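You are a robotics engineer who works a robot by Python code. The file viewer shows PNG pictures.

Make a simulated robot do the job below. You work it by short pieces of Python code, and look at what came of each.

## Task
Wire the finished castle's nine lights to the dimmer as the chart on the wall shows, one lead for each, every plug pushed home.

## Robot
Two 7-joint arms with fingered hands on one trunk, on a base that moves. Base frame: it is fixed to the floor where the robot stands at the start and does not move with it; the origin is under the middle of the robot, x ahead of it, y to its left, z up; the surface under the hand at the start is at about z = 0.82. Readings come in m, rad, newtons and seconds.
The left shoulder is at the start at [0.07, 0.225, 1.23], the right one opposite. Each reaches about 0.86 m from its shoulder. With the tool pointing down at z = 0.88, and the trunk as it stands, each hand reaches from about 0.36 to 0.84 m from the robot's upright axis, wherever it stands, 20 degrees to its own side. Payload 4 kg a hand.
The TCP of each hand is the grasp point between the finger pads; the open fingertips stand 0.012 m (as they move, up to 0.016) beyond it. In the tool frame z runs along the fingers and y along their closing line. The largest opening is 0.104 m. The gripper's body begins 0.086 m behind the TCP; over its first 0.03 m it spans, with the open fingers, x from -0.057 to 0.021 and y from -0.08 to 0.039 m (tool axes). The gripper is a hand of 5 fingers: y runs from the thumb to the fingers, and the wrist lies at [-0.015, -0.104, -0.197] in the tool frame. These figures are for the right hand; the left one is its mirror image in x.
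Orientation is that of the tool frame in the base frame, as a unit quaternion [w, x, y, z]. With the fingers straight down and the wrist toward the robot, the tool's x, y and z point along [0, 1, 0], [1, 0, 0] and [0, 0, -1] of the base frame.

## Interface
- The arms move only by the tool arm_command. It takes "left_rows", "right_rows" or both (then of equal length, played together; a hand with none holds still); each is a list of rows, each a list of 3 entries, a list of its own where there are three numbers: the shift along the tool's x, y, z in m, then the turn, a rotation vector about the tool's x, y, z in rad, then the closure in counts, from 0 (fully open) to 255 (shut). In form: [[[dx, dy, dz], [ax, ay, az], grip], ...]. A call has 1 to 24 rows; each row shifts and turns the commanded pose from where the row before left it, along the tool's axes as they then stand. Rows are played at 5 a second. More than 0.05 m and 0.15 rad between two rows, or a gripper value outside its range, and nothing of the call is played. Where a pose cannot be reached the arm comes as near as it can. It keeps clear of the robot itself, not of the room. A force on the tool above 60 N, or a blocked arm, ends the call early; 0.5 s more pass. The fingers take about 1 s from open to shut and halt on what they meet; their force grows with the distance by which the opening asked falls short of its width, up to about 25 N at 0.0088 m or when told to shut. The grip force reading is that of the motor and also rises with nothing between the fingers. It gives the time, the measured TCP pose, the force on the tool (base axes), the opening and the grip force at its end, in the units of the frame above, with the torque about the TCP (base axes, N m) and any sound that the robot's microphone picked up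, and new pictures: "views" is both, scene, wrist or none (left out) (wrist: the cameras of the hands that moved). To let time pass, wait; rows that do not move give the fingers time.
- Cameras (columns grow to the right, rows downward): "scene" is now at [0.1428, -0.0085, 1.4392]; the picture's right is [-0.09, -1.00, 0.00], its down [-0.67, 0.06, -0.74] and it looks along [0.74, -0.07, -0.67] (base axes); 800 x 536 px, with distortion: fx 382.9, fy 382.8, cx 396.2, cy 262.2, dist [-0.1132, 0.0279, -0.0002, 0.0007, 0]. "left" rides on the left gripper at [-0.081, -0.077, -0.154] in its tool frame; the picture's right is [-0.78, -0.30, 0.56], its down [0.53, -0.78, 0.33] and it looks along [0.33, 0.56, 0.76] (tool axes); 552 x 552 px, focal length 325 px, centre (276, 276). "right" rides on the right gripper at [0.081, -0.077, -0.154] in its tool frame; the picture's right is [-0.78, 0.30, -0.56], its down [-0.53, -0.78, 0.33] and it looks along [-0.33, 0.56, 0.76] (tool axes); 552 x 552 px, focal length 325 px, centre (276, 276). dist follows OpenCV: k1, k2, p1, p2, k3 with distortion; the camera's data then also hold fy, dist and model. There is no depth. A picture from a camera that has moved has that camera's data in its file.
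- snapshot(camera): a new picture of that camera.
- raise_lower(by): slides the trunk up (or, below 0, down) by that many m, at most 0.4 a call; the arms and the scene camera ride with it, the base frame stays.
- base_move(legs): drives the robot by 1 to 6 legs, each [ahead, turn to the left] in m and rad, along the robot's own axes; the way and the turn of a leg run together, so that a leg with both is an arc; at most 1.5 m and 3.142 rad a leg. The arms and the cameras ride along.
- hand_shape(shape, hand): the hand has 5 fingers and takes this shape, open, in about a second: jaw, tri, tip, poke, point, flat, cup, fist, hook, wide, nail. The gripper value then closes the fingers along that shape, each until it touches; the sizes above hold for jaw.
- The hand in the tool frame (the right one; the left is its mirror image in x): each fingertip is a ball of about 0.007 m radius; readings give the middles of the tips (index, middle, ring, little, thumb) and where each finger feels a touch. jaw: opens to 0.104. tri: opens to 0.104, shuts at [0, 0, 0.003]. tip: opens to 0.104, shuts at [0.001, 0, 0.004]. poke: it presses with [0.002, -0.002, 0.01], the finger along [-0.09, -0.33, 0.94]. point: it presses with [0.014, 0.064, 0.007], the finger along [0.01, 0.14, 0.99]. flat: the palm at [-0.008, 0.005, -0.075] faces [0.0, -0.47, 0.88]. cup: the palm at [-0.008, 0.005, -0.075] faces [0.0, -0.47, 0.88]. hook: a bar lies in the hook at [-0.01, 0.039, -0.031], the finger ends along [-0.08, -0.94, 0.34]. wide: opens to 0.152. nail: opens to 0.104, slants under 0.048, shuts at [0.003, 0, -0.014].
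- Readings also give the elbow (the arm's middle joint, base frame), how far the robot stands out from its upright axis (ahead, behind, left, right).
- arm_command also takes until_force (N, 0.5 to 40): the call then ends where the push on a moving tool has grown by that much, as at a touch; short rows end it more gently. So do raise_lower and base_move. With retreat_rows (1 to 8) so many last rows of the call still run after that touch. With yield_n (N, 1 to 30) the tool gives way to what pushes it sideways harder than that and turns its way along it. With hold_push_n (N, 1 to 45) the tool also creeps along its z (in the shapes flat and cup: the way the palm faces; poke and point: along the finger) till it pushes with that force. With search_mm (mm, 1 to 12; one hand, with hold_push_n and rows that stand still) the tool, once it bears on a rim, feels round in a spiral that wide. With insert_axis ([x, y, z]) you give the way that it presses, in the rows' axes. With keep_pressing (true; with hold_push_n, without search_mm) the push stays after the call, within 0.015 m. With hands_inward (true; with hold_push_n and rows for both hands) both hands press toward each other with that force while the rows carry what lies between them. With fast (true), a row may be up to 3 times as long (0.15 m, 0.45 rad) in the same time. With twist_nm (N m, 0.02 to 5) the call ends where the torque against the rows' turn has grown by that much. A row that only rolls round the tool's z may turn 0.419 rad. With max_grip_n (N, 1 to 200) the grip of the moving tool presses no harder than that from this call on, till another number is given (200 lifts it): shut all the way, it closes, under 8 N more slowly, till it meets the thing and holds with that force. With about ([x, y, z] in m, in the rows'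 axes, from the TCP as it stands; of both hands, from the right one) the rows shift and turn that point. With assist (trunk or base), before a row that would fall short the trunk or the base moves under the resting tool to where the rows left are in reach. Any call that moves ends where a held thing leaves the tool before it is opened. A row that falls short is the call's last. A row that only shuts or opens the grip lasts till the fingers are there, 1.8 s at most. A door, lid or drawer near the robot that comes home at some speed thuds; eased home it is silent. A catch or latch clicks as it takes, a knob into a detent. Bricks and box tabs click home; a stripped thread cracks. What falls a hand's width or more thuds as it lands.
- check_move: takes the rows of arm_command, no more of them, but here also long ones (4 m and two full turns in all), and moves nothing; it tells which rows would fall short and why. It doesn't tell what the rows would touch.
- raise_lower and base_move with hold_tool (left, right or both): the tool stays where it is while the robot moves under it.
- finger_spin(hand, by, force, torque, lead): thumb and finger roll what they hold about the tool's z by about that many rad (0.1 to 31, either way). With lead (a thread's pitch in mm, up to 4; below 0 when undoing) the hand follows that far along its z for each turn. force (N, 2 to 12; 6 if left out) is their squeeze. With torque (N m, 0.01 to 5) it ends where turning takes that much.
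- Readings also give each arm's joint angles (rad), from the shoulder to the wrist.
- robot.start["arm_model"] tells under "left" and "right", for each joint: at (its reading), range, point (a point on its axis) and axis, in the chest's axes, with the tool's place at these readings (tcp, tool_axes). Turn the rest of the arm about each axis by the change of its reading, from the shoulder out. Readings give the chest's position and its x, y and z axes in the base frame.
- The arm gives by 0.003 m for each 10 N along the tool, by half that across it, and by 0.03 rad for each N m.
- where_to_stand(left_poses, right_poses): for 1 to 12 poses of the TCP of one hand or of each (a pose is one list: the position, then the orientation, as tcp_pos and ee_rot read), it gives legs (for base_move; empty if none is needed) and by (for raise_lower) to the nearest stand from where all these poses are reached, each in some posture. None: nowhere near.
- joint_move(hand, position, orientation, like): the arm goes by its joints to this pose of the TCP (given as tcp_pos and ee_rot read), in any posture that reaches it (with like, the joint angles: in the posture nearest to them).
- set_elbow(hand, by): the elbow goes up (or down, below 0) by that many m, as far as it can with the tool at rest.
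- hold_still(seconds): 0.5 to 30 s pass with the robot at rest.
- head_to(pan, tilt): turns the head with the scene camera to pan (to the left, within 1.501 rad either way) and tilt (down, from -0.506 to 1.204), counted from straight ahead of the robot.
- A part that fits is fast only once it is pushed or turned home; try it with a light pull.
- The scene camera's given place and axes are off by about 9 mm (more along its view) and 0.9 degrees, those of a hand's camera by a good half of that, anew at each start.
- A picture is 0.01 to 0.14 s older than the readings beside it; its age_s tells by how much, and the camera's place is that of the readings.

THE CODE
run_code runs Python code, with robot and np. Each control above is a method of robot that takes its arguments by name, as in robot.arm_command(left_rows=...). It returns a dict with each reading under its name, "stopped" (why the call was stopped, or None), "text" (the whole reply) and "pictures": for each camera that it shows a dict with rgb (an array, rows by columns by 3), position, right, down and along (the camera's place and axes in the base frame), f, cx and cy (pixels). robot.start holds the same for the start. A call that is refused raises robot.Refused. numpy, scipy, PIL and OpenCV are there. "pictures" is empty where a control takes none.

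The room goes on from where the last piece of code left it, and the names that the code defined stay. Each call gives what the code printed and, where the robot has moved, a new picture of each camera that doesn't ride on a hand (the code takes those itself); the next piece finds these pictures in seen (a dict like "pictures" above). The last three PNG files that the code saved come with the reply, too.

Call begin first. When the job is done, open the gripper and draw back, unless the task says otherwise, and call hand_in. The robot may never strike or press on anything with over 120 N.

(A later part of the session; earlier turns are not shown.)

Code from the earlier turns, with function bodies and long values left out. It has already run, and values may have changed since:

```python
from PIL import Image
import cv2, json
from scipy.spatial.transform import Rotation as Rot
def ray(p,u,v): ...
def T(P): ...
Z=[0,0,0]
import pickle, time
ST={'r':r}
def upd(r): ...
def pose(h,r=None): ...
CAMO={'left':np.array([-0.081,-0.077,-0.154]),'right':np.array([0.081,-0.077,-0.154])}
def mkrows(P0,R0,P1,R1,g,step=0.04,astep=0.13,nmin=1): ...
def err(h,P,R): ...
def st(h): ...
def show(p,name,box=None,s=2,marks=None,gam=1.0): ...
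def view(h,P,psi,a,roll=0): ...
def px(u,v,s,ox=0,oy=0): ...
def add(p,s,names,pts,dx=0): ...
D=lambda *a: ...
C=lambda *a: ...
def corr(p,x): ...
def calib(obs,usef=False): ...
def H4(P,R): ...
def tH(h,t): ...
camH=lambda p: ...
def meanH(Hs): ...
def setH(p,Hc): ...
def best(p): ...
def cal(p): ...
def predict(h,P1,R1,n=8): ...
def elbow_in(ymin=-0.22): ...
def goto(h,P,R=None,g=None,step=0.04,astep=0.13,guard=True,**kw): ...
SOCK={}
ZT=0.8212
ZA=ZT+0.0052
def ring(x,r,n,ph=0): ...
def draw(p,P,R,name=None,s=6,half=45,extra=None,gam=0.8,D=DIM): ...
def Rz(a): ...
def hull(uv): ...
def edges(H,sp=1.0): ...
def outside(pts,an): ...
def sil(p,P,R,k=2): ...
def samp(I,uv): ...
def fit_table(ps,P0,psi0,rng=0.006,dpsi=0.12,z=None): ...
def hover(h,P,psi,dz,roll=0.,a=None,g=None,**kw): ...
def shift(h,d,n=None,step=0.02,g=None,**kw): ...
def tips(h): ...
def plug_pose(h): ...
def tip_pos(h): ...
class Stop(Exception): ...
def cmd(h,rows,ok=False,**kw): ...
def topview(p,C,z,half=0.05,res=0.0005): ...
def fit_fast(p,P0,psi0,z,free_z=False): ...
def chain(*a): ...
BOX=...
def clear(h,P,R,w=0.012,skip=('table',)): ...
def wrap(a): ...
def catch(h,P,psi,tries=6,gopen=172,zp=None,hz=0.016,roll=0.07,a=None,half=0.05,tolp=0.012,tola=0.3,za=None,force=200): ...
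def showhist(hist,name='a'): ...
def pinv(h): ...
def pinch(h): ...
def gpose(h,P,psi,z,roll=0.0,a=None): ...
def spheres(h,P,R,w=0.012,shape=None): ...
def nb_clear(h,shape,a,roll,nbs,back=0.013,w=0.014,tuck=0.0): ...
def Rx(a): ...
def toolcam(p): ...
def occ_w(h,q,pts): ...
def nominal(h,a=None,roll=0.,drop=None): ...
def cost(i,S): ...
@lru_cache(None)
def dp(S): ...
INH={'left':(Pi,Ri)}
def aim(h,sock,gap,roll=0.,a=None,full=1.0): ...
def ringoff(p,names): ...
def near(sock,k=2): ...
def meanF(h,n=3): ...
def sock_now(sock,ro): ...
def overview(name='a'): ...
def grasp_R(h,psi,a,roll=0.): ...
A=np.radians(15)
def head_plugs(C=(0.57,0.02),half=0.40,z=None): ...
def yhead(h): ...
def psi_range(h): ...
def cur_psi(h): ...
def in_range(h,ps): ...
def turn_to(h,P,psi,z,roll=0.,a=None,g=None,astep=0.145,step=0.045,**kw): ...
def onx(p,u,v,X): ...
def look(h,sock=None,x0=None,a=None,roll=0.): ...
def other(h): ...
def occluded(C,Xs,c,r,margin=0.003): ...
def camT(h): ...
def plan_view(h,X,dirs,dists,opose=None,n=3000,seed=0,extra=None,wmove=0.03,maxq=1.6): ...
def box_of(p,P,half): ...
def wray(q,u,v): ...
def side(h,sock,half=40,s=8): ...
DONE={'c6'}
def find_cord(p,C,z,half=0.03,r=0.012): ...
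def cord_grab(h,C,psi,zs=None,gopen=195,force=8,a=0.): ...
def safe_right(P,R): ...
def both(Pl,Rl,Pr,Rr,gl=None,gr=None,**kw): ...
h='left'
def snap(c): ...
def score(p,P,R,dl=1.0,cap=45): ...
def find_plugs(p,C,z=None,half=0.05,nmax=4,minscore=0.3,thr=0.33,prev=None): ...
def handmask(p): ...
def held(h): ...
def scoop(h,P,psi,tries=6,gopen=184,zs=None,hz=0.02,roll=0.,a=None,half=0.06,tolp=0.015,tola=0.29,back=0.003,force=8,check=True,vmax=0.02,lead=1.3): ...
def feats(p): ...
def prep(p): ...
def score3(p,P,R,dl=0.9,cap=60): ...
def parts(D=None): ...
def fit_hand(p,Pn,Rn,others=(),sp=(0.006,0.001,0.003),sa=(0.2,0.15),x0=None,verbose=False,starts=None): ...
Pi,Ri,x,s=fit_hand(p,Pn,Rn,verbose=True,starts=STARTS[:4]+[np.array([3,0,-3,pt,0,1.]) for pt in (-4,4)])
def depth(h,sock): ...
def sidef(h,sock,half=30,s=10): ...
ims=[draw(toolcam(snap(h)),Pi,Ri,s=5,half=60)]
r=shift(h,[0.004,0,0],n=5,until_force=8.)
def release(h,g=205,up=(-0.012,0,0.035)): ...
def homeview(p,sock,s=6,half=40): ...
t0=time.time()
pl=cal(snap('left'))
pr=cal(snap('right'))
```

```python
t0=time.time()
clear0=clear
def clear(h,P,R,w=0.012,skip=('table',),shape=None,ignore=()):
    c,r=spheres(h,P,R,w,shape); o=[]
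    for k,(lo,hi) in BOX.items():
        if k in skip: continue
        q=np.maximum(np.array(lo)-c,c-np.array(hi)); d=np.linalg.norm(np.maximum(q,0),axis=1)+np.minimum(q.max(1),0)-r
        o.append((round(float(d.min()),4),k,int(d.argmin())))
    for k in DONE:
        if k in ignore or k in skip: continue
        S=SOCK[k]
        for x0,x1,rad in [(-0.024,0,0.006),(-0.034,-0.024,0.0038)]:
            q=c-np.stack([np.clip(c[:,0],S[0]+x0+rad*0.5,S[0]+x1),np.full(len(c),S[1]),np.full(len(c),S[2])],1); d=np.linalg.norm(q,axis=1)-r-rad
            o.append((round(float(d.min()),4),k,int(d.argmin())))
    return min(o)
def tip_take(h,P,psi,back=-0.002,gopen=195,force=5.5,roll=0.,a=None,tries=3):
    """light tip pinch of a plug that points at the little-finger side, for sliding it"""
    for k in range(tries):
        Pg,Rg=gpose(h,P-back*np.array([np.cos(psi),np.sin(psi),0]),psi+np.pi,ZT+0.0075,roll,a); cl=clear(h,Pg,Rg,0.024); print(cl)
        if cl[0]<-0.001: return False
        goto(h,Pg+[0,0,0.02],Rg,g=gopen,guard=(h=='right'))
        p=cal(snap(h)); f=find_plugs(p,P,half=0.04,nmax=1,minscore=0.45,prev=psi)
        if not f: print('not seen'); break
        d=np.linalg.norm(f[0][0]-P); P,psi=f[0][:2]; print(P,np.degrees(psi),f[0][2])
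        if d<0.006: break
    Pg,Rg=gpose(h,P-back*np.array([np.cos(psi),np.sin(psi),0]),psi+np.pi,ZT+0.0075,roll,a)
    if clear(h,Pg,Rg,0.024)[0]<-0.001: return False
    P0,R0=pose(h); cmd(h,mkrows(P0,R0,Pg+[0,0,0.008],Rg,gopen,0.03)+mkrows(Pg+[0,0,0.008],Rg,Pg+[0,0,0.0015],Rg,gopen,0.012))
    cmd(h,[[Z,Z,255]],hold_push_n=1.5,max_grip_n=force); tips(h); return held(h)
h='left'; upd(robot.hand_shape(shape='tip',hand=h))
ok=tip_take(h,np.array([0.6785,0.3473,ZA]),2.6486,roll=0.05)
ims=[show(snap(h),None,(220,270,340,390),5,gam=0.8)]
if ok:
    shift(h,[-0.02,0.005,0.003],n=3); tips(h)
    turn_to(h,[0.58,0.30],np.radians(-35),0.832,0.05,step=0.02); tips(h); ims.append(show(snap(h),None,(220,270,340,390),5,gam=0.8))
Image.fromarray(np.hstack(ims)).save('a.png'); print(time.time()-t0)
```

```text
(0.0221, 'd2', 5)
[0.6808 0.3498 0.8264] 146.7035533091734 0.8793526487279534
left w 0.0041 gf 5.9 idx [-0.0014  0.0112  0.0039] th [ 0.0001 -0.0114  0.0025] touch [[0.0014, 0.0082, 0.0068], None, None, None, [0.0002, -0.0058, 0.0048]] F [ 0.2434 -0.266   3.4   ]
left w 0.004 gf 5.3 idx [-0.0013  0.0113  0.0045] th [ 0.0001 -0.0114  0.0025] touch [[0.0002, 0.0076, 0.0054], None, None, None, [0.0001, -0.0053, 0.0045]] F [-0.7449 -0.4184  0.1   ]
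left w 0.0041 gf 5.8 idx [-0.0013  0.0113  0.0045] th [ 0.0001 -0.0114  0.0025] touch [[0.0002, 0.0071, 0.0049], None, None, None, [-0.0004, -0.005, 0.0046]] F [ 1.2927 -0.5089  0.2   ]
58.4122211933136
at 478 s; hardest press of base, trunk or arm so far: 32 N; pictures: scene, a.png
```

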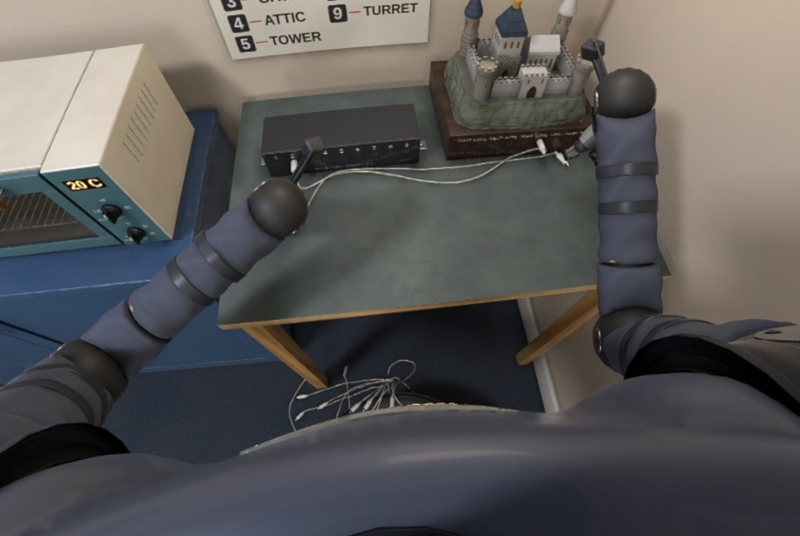

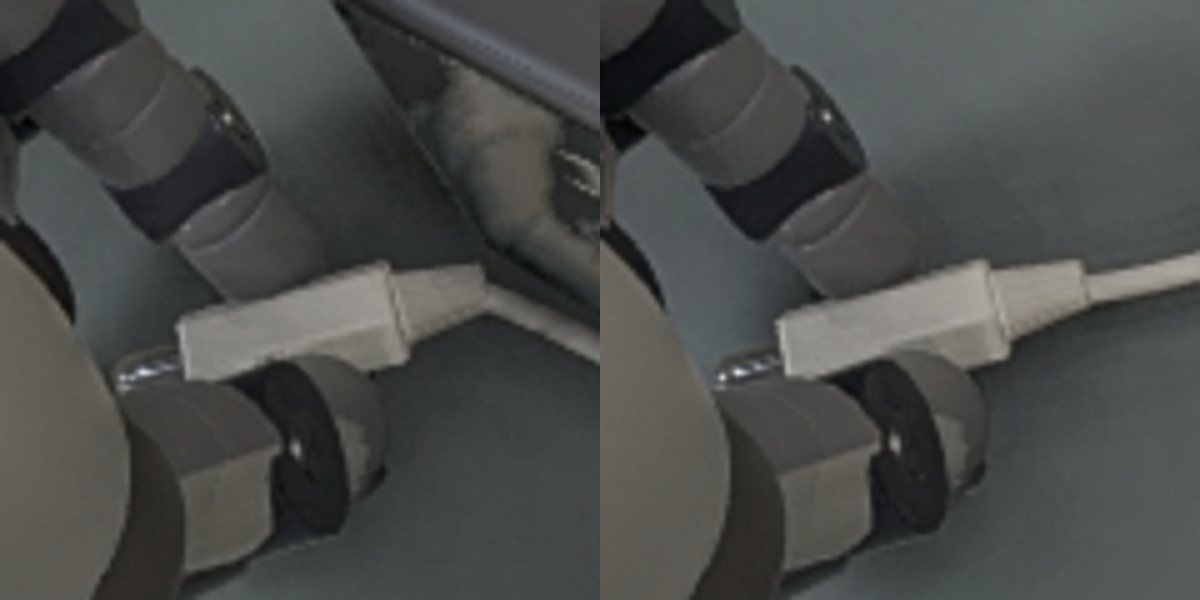

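```python
t0=time.time()
upd(robot.hand_shape(shape='tip',hand='right'))
both(*gpose('left',[0.54,0.17],np.radians(-70),0.8295,0.05),*gpose('right',[0.55,-0.08],np.radians(100),0.90),255,190,step=0.03); tips('left')
cmd('left',[[Z,Z,195]]); shift('left',[0,0,0.03],n=1,step=0.04)
both(*gpose('left',[0.55,0.40],np.radians(-80),0.93),*gpose('right',[0.54,0.13],np.radians(108),0.87),190,190)
ZNS={'nail':0.0082,'tip':0.0078}
def scoop(h,P,psi,tries=6,gopen=184,zs=None,hz=0.022,roll=0.,a=None,half=0.06,tolp=0.015,tola=0.29,back=0.003,force=5.5,check=True,vmax=0.02,lead=1.8,push=None,mincl=0.0005):
    zs=ZT if zs is None else zs; hist=[]; P=np.array(P); prev=None; tprev=None; shp=ST['r'][h+'_shape']; ZN=ZNS[shp]; push=push or {'nail':3,'tip':1.5}[shp]
    for k in range(tries):
        p=cal(snap(h)); tnow=ST['r']['clock']; f=find_plugs(p,P,z=zs+0.0052,half=half,nmax=2,minscore=0.5,prev=psi)
        if not f: f=find_plugs(p,P,z=zs+0.0052,half=0.12,nmax=2,minscore=0.55,prev=psi)
        if not f:
            print('none seen'); hist.append((p,None)); prev=None
            if len(hist)>1 and hist[-2][1] is None: break
            c0=pinch(h); turn_to(h,c0+0.03*np.array([-np.cos(psi),-np.sin(psi),0]),psi,zs+0.06,roll,a,g=gopen); continue
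        f.sort(key=lambda x:np.linalg.norm(x[0][:2]-P[:2])+0.02*abs(wrap(x[1]-psi)))
        P,ps,s,_=f[0]; psi=in_range(h,ps); hist.append((p,(P,psi)))
        v=np.zeros(3) if prev is None else (P-prev)/max(tnow-tprev,0.5); first=prev is None; prev=P; tprev=tnow
        sp=np.linalg.norm(v)
        if sp<0.0018 or sp>0.04: v=v*0
        C=P-back*np.array([np.cos(psi),np.sin(psi),0])+v*lead
        Pg,Rg=gpose(h,C,psi,zs+ZN,roll,a); P0,R0=pose(h); cl=clear(h,Pg,Rg,0.03,skip=('table',) if zs>0.5 else ())
        d=np.linalg.norm((Pg-P0)[:2]); ang=Rot.from_matrix(Rg@R0.T).magnitude()
        print(k,tnow,P,np.degrees(psi).round(0),round(s,2),'d',round(d,4),'ang',round(ang,2),'speed',round(sp,4),cl)
        if check and cl[0]<mincl: break
        if d<tolp and ang<tola and P0[2]-Pg[2]<hz+0.006 and sp<vmax and not first:
            Pm=Pg+[0,0,0.009]; Pe=Pg+[0,0,0.0008]
            cmd(h,mkrows(P0,R0,Pm,Rg,gopen,0.03,0.148)+mkrows(Pm,Rg,Pe,Rg,gopen,0.012)); t1=ST['r']['clock']
            r=cmd(h,[[Z,Z,255]],hold_push_n=push,max_grip_n=force); tips(h); print('pinch',pinch(h),t1,r['clock'])
            return held(h),hist
        turn_to(h,C,psi,zs+ZN+hz,roll,a,g=gopen)
    return False,hist
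h='right'
ok,hist=scoop(h,[0.54,0.172,ZA],np.radians(110),tries=7,half=0.07,gopen=188,roll=0.05,back=0.004)
showhist(hist); ims=[]
def nominal(h,a=None,roll=0.,drop=None):
    R=grasp_R(h,0,A if a is None else a,roll); ft=np.array(ST['r'][h+'_fingertips'])
    drop=(0.004 if ST['r'][h+'_shape']=='nail' else 0.002) if drop is None else drop
    v=pinv(h); v[1]=(ft[0][1]+ft[4][1])/2+0.0003
    return v+R.T@np.array([0,0,-drop]),R.T
if ok:
    shift(h,[0,0,0.008],n=1); tips(h); p,im,ro=look(h); ims.append(im)
    Image.fromarray(np.hstack(ims)).save('b.png')
print(time.time()-t0)
```

```text
left w 0.0027 gf 5.0 idx [-0.0013  0.0102  0.0043] th [-0.0004 -0.0107  0.004 ] touch [[0.0007, 0.0086, 0.0066], None, None, None, [-0.0008, -0.0061, 0.0053]] F [0.1289 1.1329 2.5   ]
0 490.1 [0.4984 0.1749 0.8264] 156.0 0.79 d 0.0586 ang 0.84 speed 0.0 (0.1161, 'dimmer', 59)
none seen
2 493.3 [0.5023 0.1457 0.8264] 172.0 0.79 d 0.0291 ang 0.3 speed 0.0 (0.1131, 'dimmer', 59)
none seen
4 495.9 [0.5082 0.1266 0.8264] 185.0 0.82 d 0.0279 ang 0.21 speed 0.0 (0.1107, 'dimmer', 63)
5 497.2 [0.5118 0.122  0.8264] 190.0 0.64 d 0.0123 ang 0.09 speed 0.0045 (0.1019, 'dimmer', 63)
right w 0.0076 gf 4.9 idx [0.0024 0.0067 0.0028] th [ 0.0011 -0.0071  0.0023] touch [[0.001, 0.0036, 0.0053], None, None, None, [-0.0003, -0.0036, 0.005]] F [-0.2281  0.1672  1.    ]
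pinch [0.5196 0.116  0.832 ] 498.4 500.2
113.70748662948608
at 500 s; hardest press of base, trunk or arm so far: 32 N; pictures: scene, a.png
```

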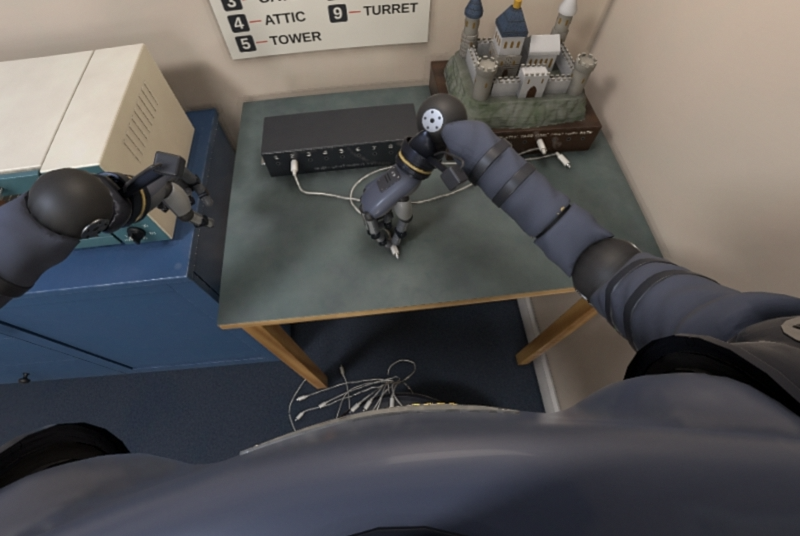

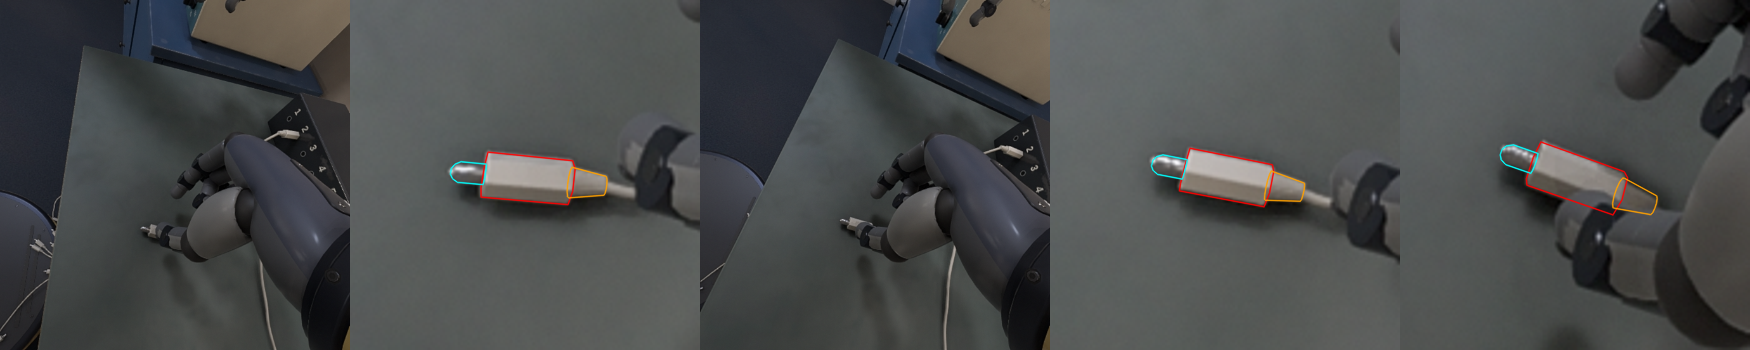

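```python
t0=time.time()
im0=show(snap(h),None,(220,270,340,390),3,gam=0.8)
def hov(h,C,psi,z,dz,roll=0.,a=None,**kw):
    R=grasp_R(h,psi,A if a is None else a,roll); v=R@(CAMO[h]-pinv(h)); off=v/v[2]*min(dz,0.035)
    return turn_to(h,np.array(C)+off,psi,z+dz,roll,a,**kw)
def scoop(h,P,psi,tries=6,gopen=184,zs=None,hz=0.02,roll=0.,a=None,half=0.06,tolp=0.012,tola=0.29,back=0.003,force=5.5,check=True,vmax=0.015,lead=1.5,push=None,mincl=0.0005,verbose=True):
    zs=ZT if zs is None else zs; hist=[]; P=np.array(P); prev=None; tprev=None; shp=ST['r'][h+'_shape']; ZN=ZNS[shp]; push=push or {'nail':3,'tip':1.5}[shp]
    for k in range(tries):
        p=cal(snap(h)); tnow=ST['r']['clock']; f=find_plugs(p,P,z=zs+0.0052,half=half,nmax=2,minscore=0.5,prev=psi)
        if not f: f=find_plugs(p,P,z=zs+0.0052,half=0.12,nmax=2,minscore=0.55,prev=psi)
        if not f:
            print('none seen'); hist.append((p,None)); prev=None
            if len(hist)>1 and hist[-2][1] is None: break
            hov(h,P+0.035*np.array([-np.cos(psi),-np.sin(psi),0]),psi,zs+ZN,0.045,roll,a,g=gopen); continue
        f.sort(key=lambda x:np.linalg.norm(x[0][:2]-P[:2])+0.02*abs(wrap(x[1]-psi)))
        P,ps,s,_=f[0]; psi=in_range(h,ps); hist.append((p,(P,psi)))
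        v=np.zeros(3) if prev is None else (P-prev)/max(tnow-tprev,0.5); first=prev is None; prev=P; tprev=tnow
        sp=np.linalg.norm(v)
        if sp<0.002 or sp>0.04: v=v*0
        C=P-back*np.array([np.cos(psi),np.sin(psi),0])+v*lead
        Pg,Rg=gpose(h,C,psi,zs+ZN,roll,a); P0,R0=pose(h); cl=clear(h,Pg,Rg,0.03,skip=('table',) if zs>0.5 else ())
        vv=Rg@(CAMO[h]-pinv(h)); d=np.linalg.norm((Pg+vv/vv[2]*hz-P0)[:2]); ang=Rot.from_matrix(Rg@R0.T).magnitude()
        if verbose: print(k,tnow,P,np.degrees(psi).round(0),round(s,2),'d',round(d,4),'ang',round(ang,2),'speed',round(sp,4),cl)
        if check and cl[0]<mincl: break
        if d<tolp and ang<tola and P0[2]-Pg[2]<hz+0.006 and sp<vmax and not first:
            Pm=Pg+[0,0,0.012]; Pe=Pg+[0,0,0.0008]
            cmd(h,mkrows(P0,R0,Pm,Rg,gopen,0.03,0.148)+mkrows(Pm,Rg,Pe,Rg,gopen,0.012)); t1=ST['r']['clock']
            r=cmd(h,[[Z,Z,255]],hold_push_n=push,max_grip_n=force); tips(h); print('pinch',pinch(h),t1,r['clock'])
            return held(h),hist
        hov(h,C,psi,zs+ZN,hz,roll,a,g=gopen)
    return False,hist
cmd(h,[[Z,Z,184]],ok=True); hov(h,[0.512,0.12,0],np.radians(190),ZT+0.008,0.03,0.05)
ok,hist=scoop(h,[0.512,0.12,ZA],np.radians(190),tries=7,half=0.07,gopen=184,roll=0.05,back=0.003)
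showhist(hist); ims=[cv2.resize(im0,(600,600))]
if ok:
    shift(h,[0,0,0.008],n=1); tips(h); p,im,ro=look(h); ims.append(im)
Image.fromarray(np.hstack(ims)).save('b.png')
print(time.time()-t0)
```

```text
0 506.1 [0.5112 0.1146 0.8264] 194.0 0.7 d 0.0029 ang 0.07 speed 0.0 (0.1082, 'dimmer', 63)
1 507.1 [0.5114 0.1148 0.8264] 194.0 0.7 d 0.0003 ang 0.01 speed 0.0003 (0.108, 'dimmer', 63)
right w 0.0062 gf 5.5 idx [0.0008 0.0071 0.004 ] th [ 0.     -0.0147  0.0029] touch [[-0.0009, 0.0043, 0.0069], None, None, None, [-0.0001, -0.0095, 0.0047]] F [1.3606 1.0193 2.9   ]
pinch [0.5139 0.1148 0.8279] 508.2 510.3
right w 0.0058 gf 5.7 idx [0.0009 0.0085 0.004 ] th [ 0.     -0.0147  0.0029] touch [[0.0009, 0.0036, 0.0044], None, None, None, [0.0003, -0.0096, 0.0046]] F [-0.0226 -0.5094 -0.1   ]
in hand [ 2.9 -0.   0.6 -2.1  1.7  2.9] score 0.59 Pi [ 0.0025 -0.0028  0.0058]
62.944236040115356
at 511 s; hardest press of base, trunk or arm so far: 32 N; pictures: scene, a.png, b.png
```

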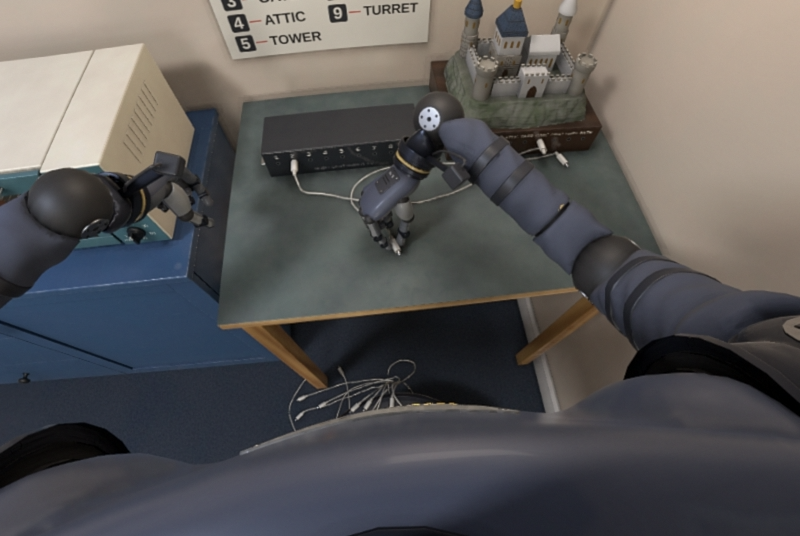

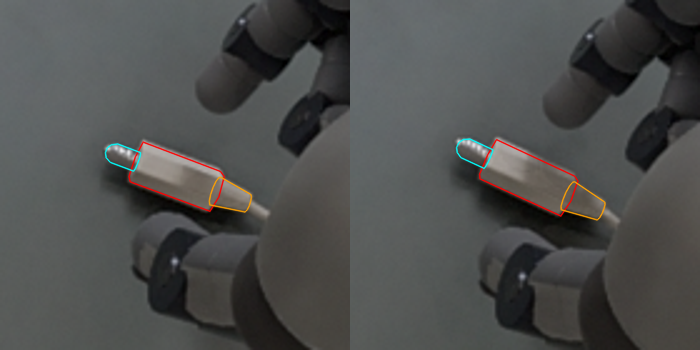

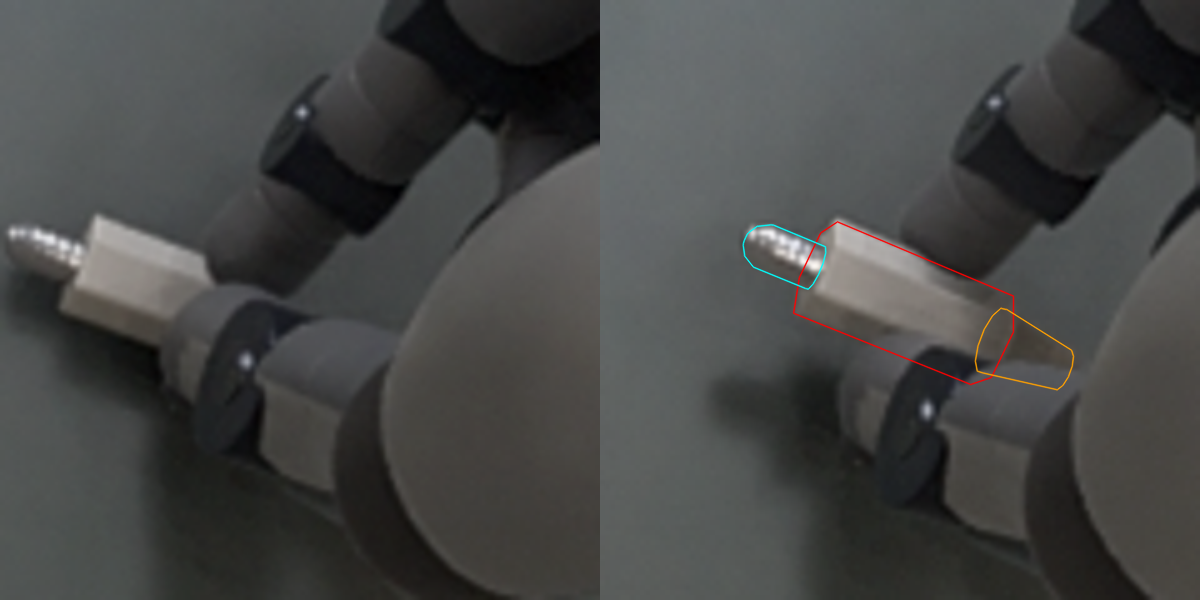

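```python
t0=time.time()
q=toolcam(p); bq=box_of(q,INH[h][0],60)
def on_tz(q,u,v,z): o,d=ray(q,u,v); return o+d*(z-o[2])/d[2]
print('thumb IP',on_tz(q,*px(345,425,5,*bq),-0.0153),'MCP',on_tz(q,*px(490,480,5,*bq),-0.05),'thenar',on_tz(q,*px(640,420,5,*bq),-0.075))
print('index DIP',on_tz(q,*px(415,165,5,*bq),-0.008),'PIP',on_tz(q,*px(540,25,5,*bq),-0.035),'tip',on_tz(q,*px(352,240,5,*bq),0.004))
turn_to(h,[0.58,0.10],np.radians(90),0.845,0.05,step=0.02); tips(h)
turn_to(h,[0.63,0.10],np.radians(10),0.85,0.1,step=0.02); tips(h)
p,im,ro=look(h,'d8',x0=INH[h+'x']); ims=[im]
goto(h,*aim(h,'d8',0.010,roll=0.2),step=0.02); tips(h); st(h)
p,im,ro=look(h,'d8',x0=INH[h+'x']); ims.append(im); print(depth(h,'d8'),plug_pose(h)[1][:,0])
Image.fromarray(np.hstack(ims)).save('a.png'); print(time.time()-t0)
```

```text
thumb IP [ 0.0033 -0.022  -0.0153] MCP [ 0.0074 -0.0339 -0.05  ] thenar [ 0.0136 -0.0351 -0.075 ]
index DIP [ 0.0016  0.0136 -0.008 ] PIP [ 0.0069  0.0204 -0.035 ] tip [0.0003 0.007  0.004 ]
right w 0.0068 gf 5.6 idx [0.0008 0.0091 0.0053] th [ 0.0012 -0.0122  0.0018] touch [[0.0016, 0.0038, 0.0048], None, None, None, [0.0008, -0.0082, 0.0038]] F [-1.4672 -0.3274 -0.8   ]
right w 0.0077 gf 5.4 idx [0.0006 0.0082 0.0036] th [ 0.0017 -0.014   0.0035] touch [[0.0014, 0.0037, 0.0046], None, None, None, [0.0006, -0.0077, 0.0043]] F [-0.0605 -0.92    0.2   ]
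in hand [ 3.2 -0.1  2.1 -1.7  0.4  4.1] score 0.58 Pi [ 0.0032 -0.0025  0.0044]
rings {'d6': (array([ 1. , -0.5]), 6.2), 'd7': (array([ 0.75, -0.5 ]), 9.7), 'd8': (array([ 0.5, -0.5]), 8.2)}
right w 0.0078 gf 5.9 idx [0.0006 0.0082 0.0036] th [ 0.0008 -0.014   0.0033] touch [[0.0003, 0.0031, 0.0037], None, None, None, [-0.0005, -0.0072, 0.0041]] F [-0.8211  0.0757 -0.3   ]
right P [0.6671 0.095  0.8649] F [-0.8211  0.0757 -0.3   ] w 0.0078 gf 5.9 elb [ 0.3711 -0.005   0.9852] q [0.665, -0.171, -0.494, 1.257, -0.311, -2.009, 2.058] t 523.8
in hand [ 2.5 -0.2  1.6 -2.5  1.3  4.1] score 0.59 Pi [ 0.0023 -0.0024  0.0047]
[-11.4729  -0.1229   1.5965] [0.9976 0.0482 0.0503]
87.26871061325073
at 524 s; hardest press of base, trunk or arm so far: 32 N; pictures: scene, a.png
```

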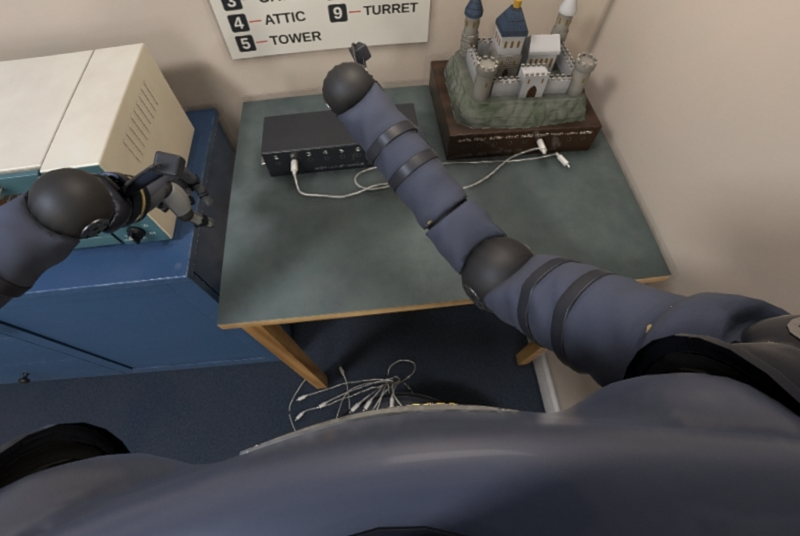

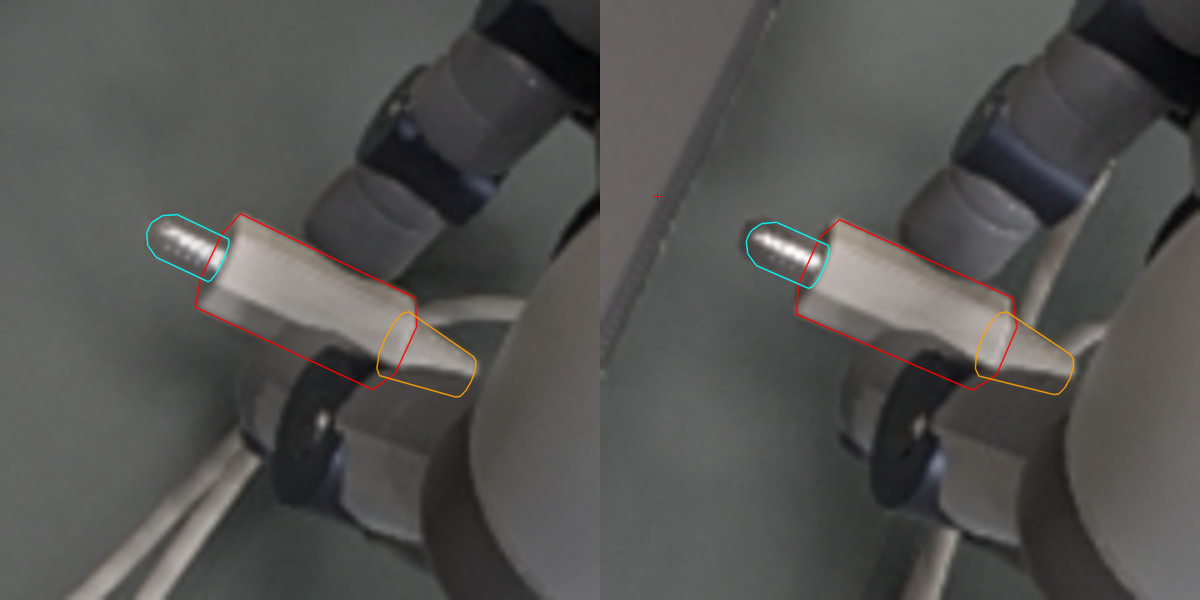

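```python
import inspect
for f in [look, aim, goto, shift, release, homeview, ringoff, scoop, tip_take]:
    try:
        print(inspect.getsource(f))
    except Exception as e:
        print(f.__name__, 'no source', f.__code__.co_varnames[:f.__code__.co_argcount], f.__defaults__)
print(INH['right'])
print(st())
```

```text
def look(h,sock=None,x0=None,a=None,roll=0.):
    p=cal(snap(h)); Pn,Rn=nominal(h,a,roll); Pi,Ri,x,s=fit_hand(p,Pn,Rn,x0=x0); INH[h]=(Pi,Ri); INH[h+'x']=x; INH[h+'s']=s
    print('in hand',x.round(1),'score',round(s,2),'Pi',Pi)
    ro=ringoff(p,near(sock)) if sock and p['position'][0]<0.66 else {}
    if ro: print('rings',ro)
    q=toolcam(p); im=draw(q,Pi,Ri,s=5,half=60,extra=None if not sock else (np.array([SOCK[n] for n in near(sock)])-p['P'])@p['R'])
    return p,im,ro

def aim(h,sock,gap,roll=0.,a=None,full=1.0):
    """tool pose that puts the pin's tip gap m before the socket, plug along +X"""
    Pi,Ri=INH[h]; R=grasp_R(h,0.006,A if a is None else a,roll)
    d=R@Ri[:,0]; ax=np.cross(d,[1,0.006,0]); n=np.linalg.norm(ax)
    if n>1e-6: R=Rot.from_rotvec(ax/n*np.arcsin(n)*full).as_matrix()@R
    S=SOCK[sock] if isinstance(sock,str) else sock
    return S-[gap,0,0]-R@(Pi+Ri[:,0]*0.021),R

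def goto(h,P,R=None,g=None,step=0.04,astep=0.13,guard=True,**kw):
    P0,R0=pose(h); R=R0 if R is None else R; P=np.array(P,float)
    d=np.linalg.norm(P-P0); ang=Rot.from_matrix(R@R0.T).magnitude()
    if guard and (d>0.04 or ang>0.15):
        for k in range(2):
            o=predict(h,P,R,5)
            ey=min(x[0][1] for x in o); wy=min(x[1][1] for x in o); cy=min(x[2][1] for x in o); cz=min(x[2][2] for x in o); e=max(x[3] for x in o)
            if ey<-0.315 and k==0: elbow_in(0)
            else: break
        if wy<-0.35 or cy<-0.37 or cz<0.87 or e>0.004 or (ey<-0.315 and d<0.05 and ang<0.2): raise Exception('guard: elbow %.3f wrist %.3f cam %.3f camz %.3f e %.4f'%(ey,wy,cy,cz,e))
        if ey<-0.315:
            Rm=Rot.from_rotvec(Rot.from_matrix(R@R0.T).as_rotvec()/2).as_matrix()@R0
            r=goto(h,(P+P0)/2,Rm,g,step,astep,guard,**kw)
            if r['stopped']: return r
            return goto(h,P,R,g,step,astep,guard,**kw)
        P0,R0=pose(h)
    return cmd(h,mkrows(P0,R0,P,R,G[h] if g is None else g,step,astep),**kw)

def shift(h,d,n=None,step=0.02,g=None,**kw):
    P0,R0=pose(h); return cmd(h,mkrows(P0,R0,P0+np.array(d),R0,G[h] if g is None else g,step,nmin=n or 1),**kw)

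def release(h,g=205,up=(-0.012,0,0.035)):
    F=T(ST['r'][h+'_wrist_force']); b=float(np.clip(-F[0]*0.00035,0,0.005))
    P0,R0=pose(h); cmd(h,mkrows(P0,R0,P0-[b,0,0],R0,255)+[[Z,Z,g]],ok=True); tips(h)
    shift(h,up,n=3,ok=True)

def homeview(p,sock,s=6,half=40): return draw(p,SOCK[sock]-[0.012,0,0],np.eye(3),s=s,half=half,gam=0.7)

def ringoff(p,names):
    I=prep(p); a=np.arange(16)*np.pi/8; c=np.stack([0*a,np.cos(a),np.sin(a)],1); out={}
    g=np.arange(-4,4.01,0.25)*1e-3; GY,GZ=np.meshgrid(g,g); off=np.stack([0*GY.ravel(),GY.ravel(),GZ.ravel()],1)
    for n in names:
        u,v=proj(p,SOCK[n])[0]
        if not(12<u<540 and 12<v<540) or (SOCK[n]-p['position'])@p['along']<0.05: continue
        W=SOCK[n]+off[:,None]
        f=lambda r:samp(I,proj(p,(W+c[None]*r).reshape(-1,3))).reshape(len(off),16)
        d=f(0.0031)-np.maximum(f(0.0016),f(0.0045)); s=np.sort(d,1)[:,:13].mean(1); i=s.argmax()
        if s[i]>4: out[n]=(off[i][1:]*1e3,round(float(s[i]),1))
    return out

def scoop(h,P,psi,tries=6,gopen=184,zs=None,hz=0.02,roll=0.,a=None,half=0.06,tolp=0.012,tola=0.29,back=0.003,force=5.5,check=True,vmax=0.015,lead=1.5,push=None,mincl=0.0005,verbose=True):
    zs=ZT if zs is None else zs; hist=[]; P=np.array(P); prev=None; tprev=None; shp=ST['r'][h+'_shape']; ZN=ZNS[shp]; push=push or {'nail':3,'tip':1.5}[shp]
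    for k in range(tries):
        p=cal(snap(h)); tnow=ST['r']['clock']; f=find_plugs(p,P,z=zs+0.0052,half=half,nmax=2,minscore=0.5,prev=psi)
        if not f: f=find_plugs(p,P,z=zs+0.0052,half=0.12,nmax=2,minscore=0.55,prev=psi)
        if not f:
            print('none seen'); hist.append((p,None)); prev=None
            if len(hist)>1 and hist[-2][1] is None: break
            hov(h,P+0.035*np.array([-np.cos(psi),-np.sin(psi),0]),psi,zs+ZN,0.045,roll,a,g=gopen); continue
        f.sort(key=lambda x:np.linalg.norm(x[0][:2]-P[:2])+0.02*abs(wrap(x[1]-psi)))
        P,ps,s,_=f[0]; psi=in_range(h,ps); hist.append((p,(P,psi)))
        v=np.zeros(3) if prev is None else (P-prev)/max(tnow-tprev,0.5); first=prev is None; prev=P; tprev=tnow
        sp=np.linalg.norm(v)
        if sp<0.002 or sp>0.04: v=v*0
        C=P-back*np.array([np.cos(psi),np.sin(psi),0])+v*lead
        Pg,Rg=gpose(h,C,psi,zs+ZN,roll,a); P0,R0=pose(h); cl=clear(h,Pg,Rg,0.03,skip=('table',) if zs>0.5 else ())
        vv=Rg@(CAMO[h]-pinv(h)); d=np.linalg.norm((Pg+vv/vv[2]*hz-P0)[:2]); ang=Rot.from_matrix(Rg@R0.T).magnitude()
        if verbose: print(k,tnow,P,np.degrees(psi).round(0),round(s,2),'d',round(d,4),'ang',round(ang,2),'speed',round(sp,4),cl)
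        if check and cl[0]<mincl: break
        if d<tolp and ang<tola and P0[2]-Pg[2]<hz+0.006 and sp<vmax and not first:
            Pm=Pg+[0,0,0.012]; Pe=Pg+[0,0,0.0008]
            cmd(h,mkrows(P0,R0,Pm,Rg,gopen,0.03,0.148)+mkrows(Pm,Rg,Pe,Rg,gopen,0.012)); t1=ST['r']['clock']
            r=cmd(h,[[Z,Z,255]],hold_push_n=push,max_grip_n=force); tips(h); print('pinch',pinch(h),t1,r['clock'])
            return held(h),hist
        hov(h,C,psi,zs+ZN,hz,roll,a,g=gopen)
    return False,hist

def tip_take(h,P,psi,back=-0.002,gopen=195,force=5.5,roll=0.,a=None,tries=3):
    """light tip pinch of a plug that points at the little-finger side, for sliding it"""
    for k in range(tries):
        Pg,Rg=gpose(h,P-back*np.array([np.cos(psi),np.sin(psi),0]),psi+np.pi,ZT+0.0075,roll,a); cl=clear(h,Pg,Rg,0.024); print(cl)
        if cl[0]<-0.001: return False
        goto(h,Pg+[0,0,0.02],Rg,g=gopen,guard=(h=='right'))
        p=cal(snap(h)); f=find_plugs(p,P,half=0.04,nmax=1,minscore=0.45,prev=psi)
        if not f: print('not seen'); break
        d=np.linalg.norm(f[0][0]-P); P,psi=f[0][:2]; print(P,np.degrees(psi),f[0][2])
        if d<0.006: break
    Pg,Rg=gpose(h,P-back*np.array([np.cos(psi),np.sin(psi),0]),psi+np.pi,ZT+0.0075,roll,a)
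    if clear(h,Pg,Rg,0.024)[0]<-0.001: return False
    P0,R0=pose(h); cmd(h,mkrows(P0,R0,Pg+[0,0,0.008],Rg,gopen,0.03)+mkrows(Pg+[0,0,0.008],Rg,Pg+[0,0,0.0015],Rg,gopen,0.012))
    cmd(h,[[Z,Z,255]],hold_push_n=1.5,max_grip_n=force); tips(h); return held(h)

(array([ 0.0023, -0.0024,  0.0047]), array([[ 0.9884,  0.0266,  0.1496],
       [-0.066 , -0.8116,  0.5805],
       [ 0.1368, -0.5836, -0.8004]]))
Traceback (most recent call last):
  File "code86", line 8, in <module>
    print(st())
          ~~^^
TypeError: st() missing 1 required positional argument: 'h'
at 524 s; hardest press of base, trunk or arm so far: 32 N; pictures: none, as the robot has not moved
```

```python
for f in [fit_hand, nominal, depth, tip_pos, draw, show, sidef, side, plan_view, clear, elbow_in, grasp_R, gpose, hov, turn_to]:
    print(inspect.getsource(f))
st('right')
p,im,ro=look('right','d8',x0=INH['rightx'],roll=0.)
show([im])
```

```text
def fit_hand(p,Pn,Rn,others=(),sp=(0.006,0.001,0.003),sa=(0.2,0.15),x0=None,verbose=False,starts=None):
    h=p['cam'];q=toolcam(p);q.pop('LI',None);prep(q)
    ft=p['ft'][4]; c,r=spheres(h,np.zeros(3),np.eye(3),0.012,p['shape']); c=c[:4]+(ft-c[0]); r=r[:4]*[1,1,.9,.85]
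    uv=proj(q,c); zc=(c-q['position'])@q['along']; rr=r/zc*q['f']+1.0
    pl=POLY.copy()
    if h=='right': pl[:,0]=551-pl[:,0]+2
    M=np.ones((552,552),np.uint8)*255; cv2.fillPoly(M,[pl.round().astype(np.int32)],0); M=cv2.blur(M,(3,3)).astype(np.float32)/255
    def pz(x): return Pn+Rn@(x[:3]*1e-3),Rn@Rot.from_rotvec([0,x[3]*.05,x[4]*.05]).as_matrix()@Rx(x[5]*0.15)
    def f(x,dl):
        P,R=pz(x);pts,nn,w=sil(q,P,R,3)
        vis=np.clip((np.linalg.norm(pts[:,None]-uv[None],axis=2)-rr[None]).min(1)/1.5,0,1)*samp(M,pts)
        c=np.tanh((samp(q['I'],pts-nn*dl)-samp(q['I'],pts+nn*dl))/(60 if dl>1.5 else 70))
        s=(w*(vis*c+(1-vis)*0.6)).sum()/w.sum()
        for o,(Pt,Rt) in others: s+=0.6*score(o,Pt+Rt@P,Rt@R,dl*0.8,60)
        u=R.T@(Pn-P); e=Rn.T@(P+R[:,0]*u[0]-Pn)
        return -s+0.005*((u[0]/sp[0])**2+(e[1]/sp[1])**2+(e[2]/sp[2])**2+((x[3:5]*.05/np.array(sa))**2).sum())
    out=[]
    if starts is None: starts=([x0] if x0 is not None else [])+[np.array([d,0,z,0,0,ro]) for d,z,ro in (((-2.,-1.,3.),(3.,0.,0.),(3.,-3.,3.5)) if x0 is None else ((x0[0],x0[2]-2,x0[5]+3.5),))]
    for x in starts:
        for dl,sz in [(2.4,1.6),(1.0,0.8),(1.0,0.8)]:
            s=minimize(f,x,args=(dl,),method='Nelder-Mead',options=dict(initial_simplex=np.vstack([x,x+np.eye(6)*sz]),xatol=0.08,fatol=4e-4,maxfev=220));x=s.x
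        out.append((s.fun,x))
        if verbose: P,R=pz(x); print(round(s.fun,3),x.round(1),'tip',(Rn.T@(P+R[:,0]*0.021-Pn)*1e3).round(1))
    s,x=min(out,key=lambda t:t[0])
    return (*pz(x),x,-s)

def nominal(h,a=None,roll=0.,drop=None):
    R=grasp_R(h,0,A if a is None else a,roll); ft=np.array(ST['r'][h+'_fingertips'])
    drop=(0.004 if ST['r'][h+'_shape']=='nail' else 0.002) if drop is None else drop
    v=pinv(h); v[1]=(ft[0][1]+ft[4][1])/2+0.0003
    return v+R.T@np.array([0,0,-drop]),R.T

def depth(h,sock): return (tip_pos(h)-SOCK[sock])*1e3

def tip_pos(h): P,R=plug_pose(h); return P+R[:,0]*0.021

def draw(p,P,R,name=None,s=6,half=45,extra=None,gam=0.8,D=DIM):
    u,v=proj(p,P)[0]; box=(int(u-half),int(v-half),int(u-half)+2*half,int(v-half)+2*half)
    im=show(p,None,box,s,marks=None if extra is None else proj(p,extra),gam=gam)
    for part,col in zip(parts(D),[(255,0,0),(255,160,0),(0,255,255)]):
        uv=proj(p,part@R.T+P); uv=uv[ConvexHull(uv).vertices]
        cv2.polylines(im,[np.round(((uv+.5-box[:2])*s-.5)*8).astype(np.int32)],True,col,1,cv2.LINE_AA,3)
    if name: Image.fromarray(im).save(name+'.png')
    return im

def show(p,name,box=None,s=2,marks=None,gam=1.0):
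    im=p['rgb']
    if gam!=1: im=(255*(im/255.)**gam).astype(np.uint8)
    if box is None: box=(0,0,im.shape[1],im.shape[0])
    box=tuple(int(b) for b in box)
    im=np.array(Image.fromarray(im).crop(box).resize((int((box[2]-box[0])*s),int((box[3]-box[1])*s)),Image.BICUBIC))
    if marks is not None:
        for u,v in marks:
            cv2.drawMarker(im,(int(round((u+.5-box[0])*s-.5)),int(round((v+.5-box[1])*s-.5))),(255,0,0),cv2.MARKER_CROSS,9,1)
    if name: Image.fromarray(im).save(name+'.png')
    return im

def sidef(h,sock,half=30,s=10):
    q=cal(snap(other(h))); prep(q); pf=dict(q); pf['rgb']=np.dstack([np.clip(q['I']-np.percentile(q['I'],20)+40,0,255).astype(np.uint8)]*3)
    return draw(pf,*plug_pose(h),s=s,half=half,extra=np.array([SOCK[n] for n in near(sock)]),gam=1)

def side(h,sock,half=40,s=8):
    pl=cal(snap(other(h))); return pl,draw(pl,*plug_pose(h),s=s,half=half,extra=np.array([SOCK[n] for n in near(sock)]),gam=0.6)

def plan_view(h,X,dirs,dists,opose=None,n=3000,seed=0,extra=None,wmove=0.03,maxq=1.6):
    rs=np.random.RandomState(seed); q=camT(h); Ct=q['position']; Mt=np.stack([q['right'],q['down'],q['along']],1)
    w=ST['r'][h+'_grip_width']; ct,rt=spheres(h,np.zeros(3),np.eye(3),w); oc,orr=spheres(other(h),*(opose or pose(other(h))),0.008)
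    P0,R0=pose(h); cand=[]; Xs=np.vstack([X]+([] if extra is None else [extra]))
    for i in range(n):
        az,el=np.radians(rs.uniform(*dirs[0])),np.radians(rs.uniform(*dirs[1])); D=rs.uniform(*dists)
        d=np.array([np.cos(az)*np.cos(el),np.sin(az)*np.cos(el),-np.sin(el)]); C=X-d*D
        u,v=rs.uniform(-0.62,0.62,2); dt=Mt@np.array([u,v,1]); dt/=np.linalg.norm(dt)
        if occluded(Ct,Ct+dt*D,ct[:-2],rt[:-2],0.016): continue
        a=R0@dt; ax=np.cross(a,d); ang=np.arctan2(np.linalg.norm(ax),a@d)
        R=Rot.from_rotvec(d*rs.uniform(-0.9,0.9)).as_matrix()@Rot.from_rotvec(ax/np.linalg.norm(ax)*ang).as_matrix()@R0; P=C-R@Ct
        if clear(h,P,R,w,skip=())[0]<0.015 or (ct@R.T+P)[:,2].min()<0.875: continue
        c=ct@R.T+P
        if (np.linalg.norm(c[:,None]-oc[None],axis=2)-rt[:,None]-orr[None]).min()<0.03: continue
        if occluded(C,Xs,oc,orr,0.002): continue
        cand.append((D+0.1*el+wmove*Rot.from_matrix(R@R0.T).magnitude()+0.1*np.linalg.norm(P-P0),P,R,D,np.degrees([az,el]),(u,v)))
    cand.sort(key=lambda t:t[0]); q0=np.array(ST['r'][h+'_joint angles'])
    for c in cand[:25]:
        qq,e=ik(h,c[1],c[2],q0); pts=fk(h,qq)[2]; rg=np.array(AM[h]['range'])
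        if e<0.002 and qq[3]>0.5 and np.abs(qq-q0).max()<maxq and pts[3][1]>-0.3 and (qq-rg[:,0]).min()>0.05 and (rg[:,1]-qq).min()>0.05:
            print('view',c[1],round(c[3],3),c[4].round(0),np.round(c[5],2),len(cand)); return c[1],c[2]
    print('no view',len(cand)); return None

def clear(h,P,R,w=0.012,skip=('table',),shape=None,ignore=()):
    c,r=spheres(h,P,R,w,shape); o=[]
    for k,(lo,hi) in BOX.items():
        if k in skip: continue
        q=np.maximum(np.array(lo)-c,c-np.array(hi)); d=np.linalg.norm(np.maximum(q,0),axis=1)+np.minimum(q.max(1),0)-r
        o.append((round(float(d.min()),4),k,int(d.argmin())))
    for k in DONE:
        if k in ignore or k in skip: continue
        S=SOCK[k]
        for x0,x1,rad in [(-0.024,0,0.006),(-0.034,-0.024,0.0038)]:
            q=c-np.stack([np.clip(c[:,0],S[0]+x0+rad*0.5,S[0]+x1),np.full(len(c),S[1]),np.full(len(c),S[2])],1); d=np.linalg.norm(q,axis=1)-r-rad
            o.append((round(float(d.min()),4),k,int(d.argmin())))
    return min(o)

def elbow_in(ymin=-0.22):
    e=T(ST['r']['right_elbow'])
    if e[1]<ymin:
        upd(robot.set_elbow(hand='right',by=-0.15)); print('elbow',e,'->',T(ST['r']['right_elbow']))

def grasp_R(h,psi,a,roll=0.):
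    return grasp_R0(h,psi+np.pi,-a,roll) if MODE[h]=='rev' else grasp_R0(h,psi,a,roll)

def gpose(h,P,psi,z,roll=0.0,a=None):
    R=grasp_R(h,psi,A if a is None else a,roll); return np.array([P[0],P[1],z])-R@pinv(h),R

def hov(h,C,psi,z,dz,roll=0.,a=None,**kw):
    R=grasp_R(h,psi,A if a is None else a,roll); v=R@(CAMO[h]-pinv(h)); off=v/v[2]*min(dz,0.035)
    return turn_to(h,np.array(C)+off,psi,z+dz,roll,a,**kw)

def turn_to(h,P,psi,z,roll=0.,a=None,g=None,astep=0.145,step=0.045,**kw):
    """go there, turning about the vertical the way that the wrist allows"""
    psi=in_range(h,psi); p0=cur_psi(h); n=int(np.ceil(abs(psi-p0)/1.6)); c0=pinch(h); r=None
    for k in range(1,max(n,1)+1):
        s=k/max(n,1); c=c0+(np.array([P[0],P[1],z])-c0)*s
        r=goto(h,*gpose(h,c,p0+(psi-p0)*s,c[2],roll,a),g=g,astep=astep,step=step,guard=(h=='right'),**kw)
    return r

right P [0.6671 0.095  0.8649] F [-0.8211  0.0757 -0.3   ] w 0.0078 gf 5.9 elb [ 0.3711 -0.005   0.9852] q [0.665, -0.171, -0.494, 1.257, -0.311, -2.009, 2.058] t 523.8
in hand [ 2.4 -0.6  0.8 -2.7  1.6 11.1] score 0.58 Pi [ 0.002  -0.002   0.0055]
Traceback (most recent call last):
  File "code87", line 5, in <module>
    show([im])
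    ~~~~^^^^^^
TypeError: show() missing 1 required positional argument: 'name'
at 527 s; hardest press of base, trunk or arm so far: 32 N; pictures: none, as the robot has not moved
```

```python
def sv(name,*ims):
    H=max(i.shape[0] for i in ims); out=np.hstack([np.pad(i,((0,H-i.shape[0]),(0,0),(0,0))) for i in ims]); Image.fromarray(out).save(name+'.png')
sv('a',im,show(p,None,s=1))
print(ro,depth('right','d8'))
```

```text
{} [-11.6517  -0.1883   0.9891]
at 527 s; hardest press of base, trunk or arm so far: 32 N; pictures: a.png
```

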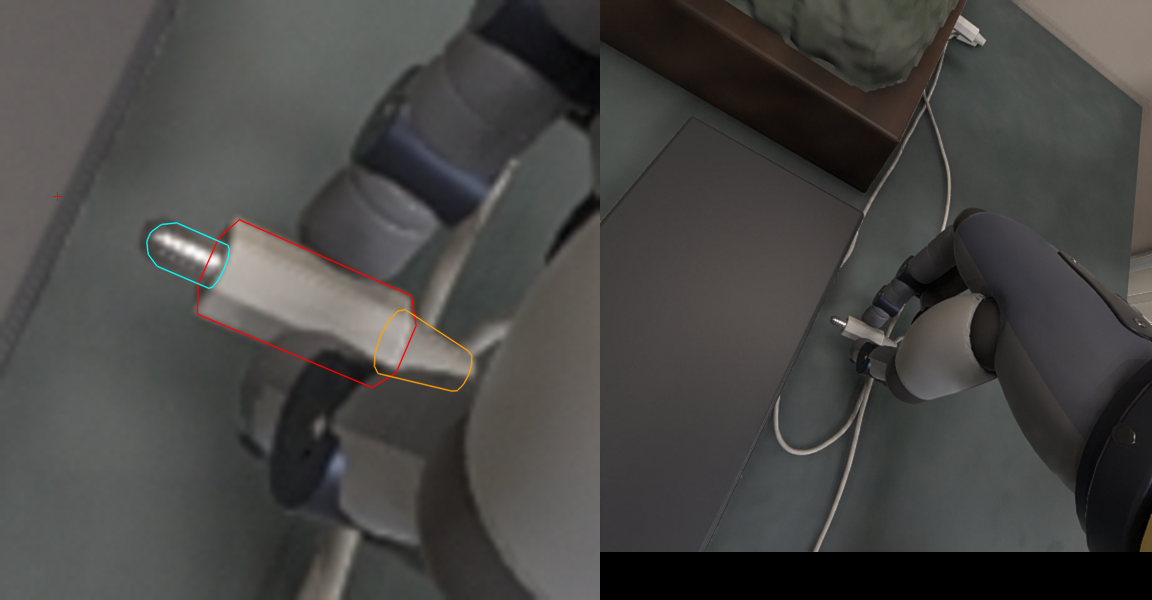

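```python
st('left')
v=plan_view('left',SOCK['d8']-[0.008,0,0],((-85,-30),(5,45)),(0.13,0.24),extra=tip_pos('right')-[0.02,0,0],n=2500)
print(v)
```

```text
left P [0.549  0.4026 0.9361] F [-1.0266  0.7523 -0.8   ] w 0.0254 gf 0.1 elb [0.2184 0.6692 1.1153] q [0.562, 1.161, -0.813, 2.213, 0.693, -1.101, 1.229] t 523.8
no view 0
None
at 527 s; hardest press of base, trunk or arm so far: 32 N; pictures: none, as the robot has not moved
```

```python
v=plan_view('left',SOCK['d8']-[0.008,0,0],((-90,-20),(10,60)),(0.18,0.33),n=2500)
print(v)
ps=snap('scene'); 
im=draw(ps,*plug_pose('right'),s=8,half=40,extra=np.array([SOCK[n] for n in near('d8')]))
sv('a',im,show(ps,None,s=1))
```

```text
view [0.7333 0.1773 0.9403] 0.248 [-61.  36.] [0.37 0.57] 101
(array([0.7333, 0.1773, 0.9403]), array([[ 0.5787,  0.7807,  0.2357],
       [ 0.4738, -0.0866, -0.8764],
       [-0.6638,  0.6189, -0.42  ]]))
at 531 s; hardest press of base, trunk or arm so far: 32 N; pictures: a.png
```

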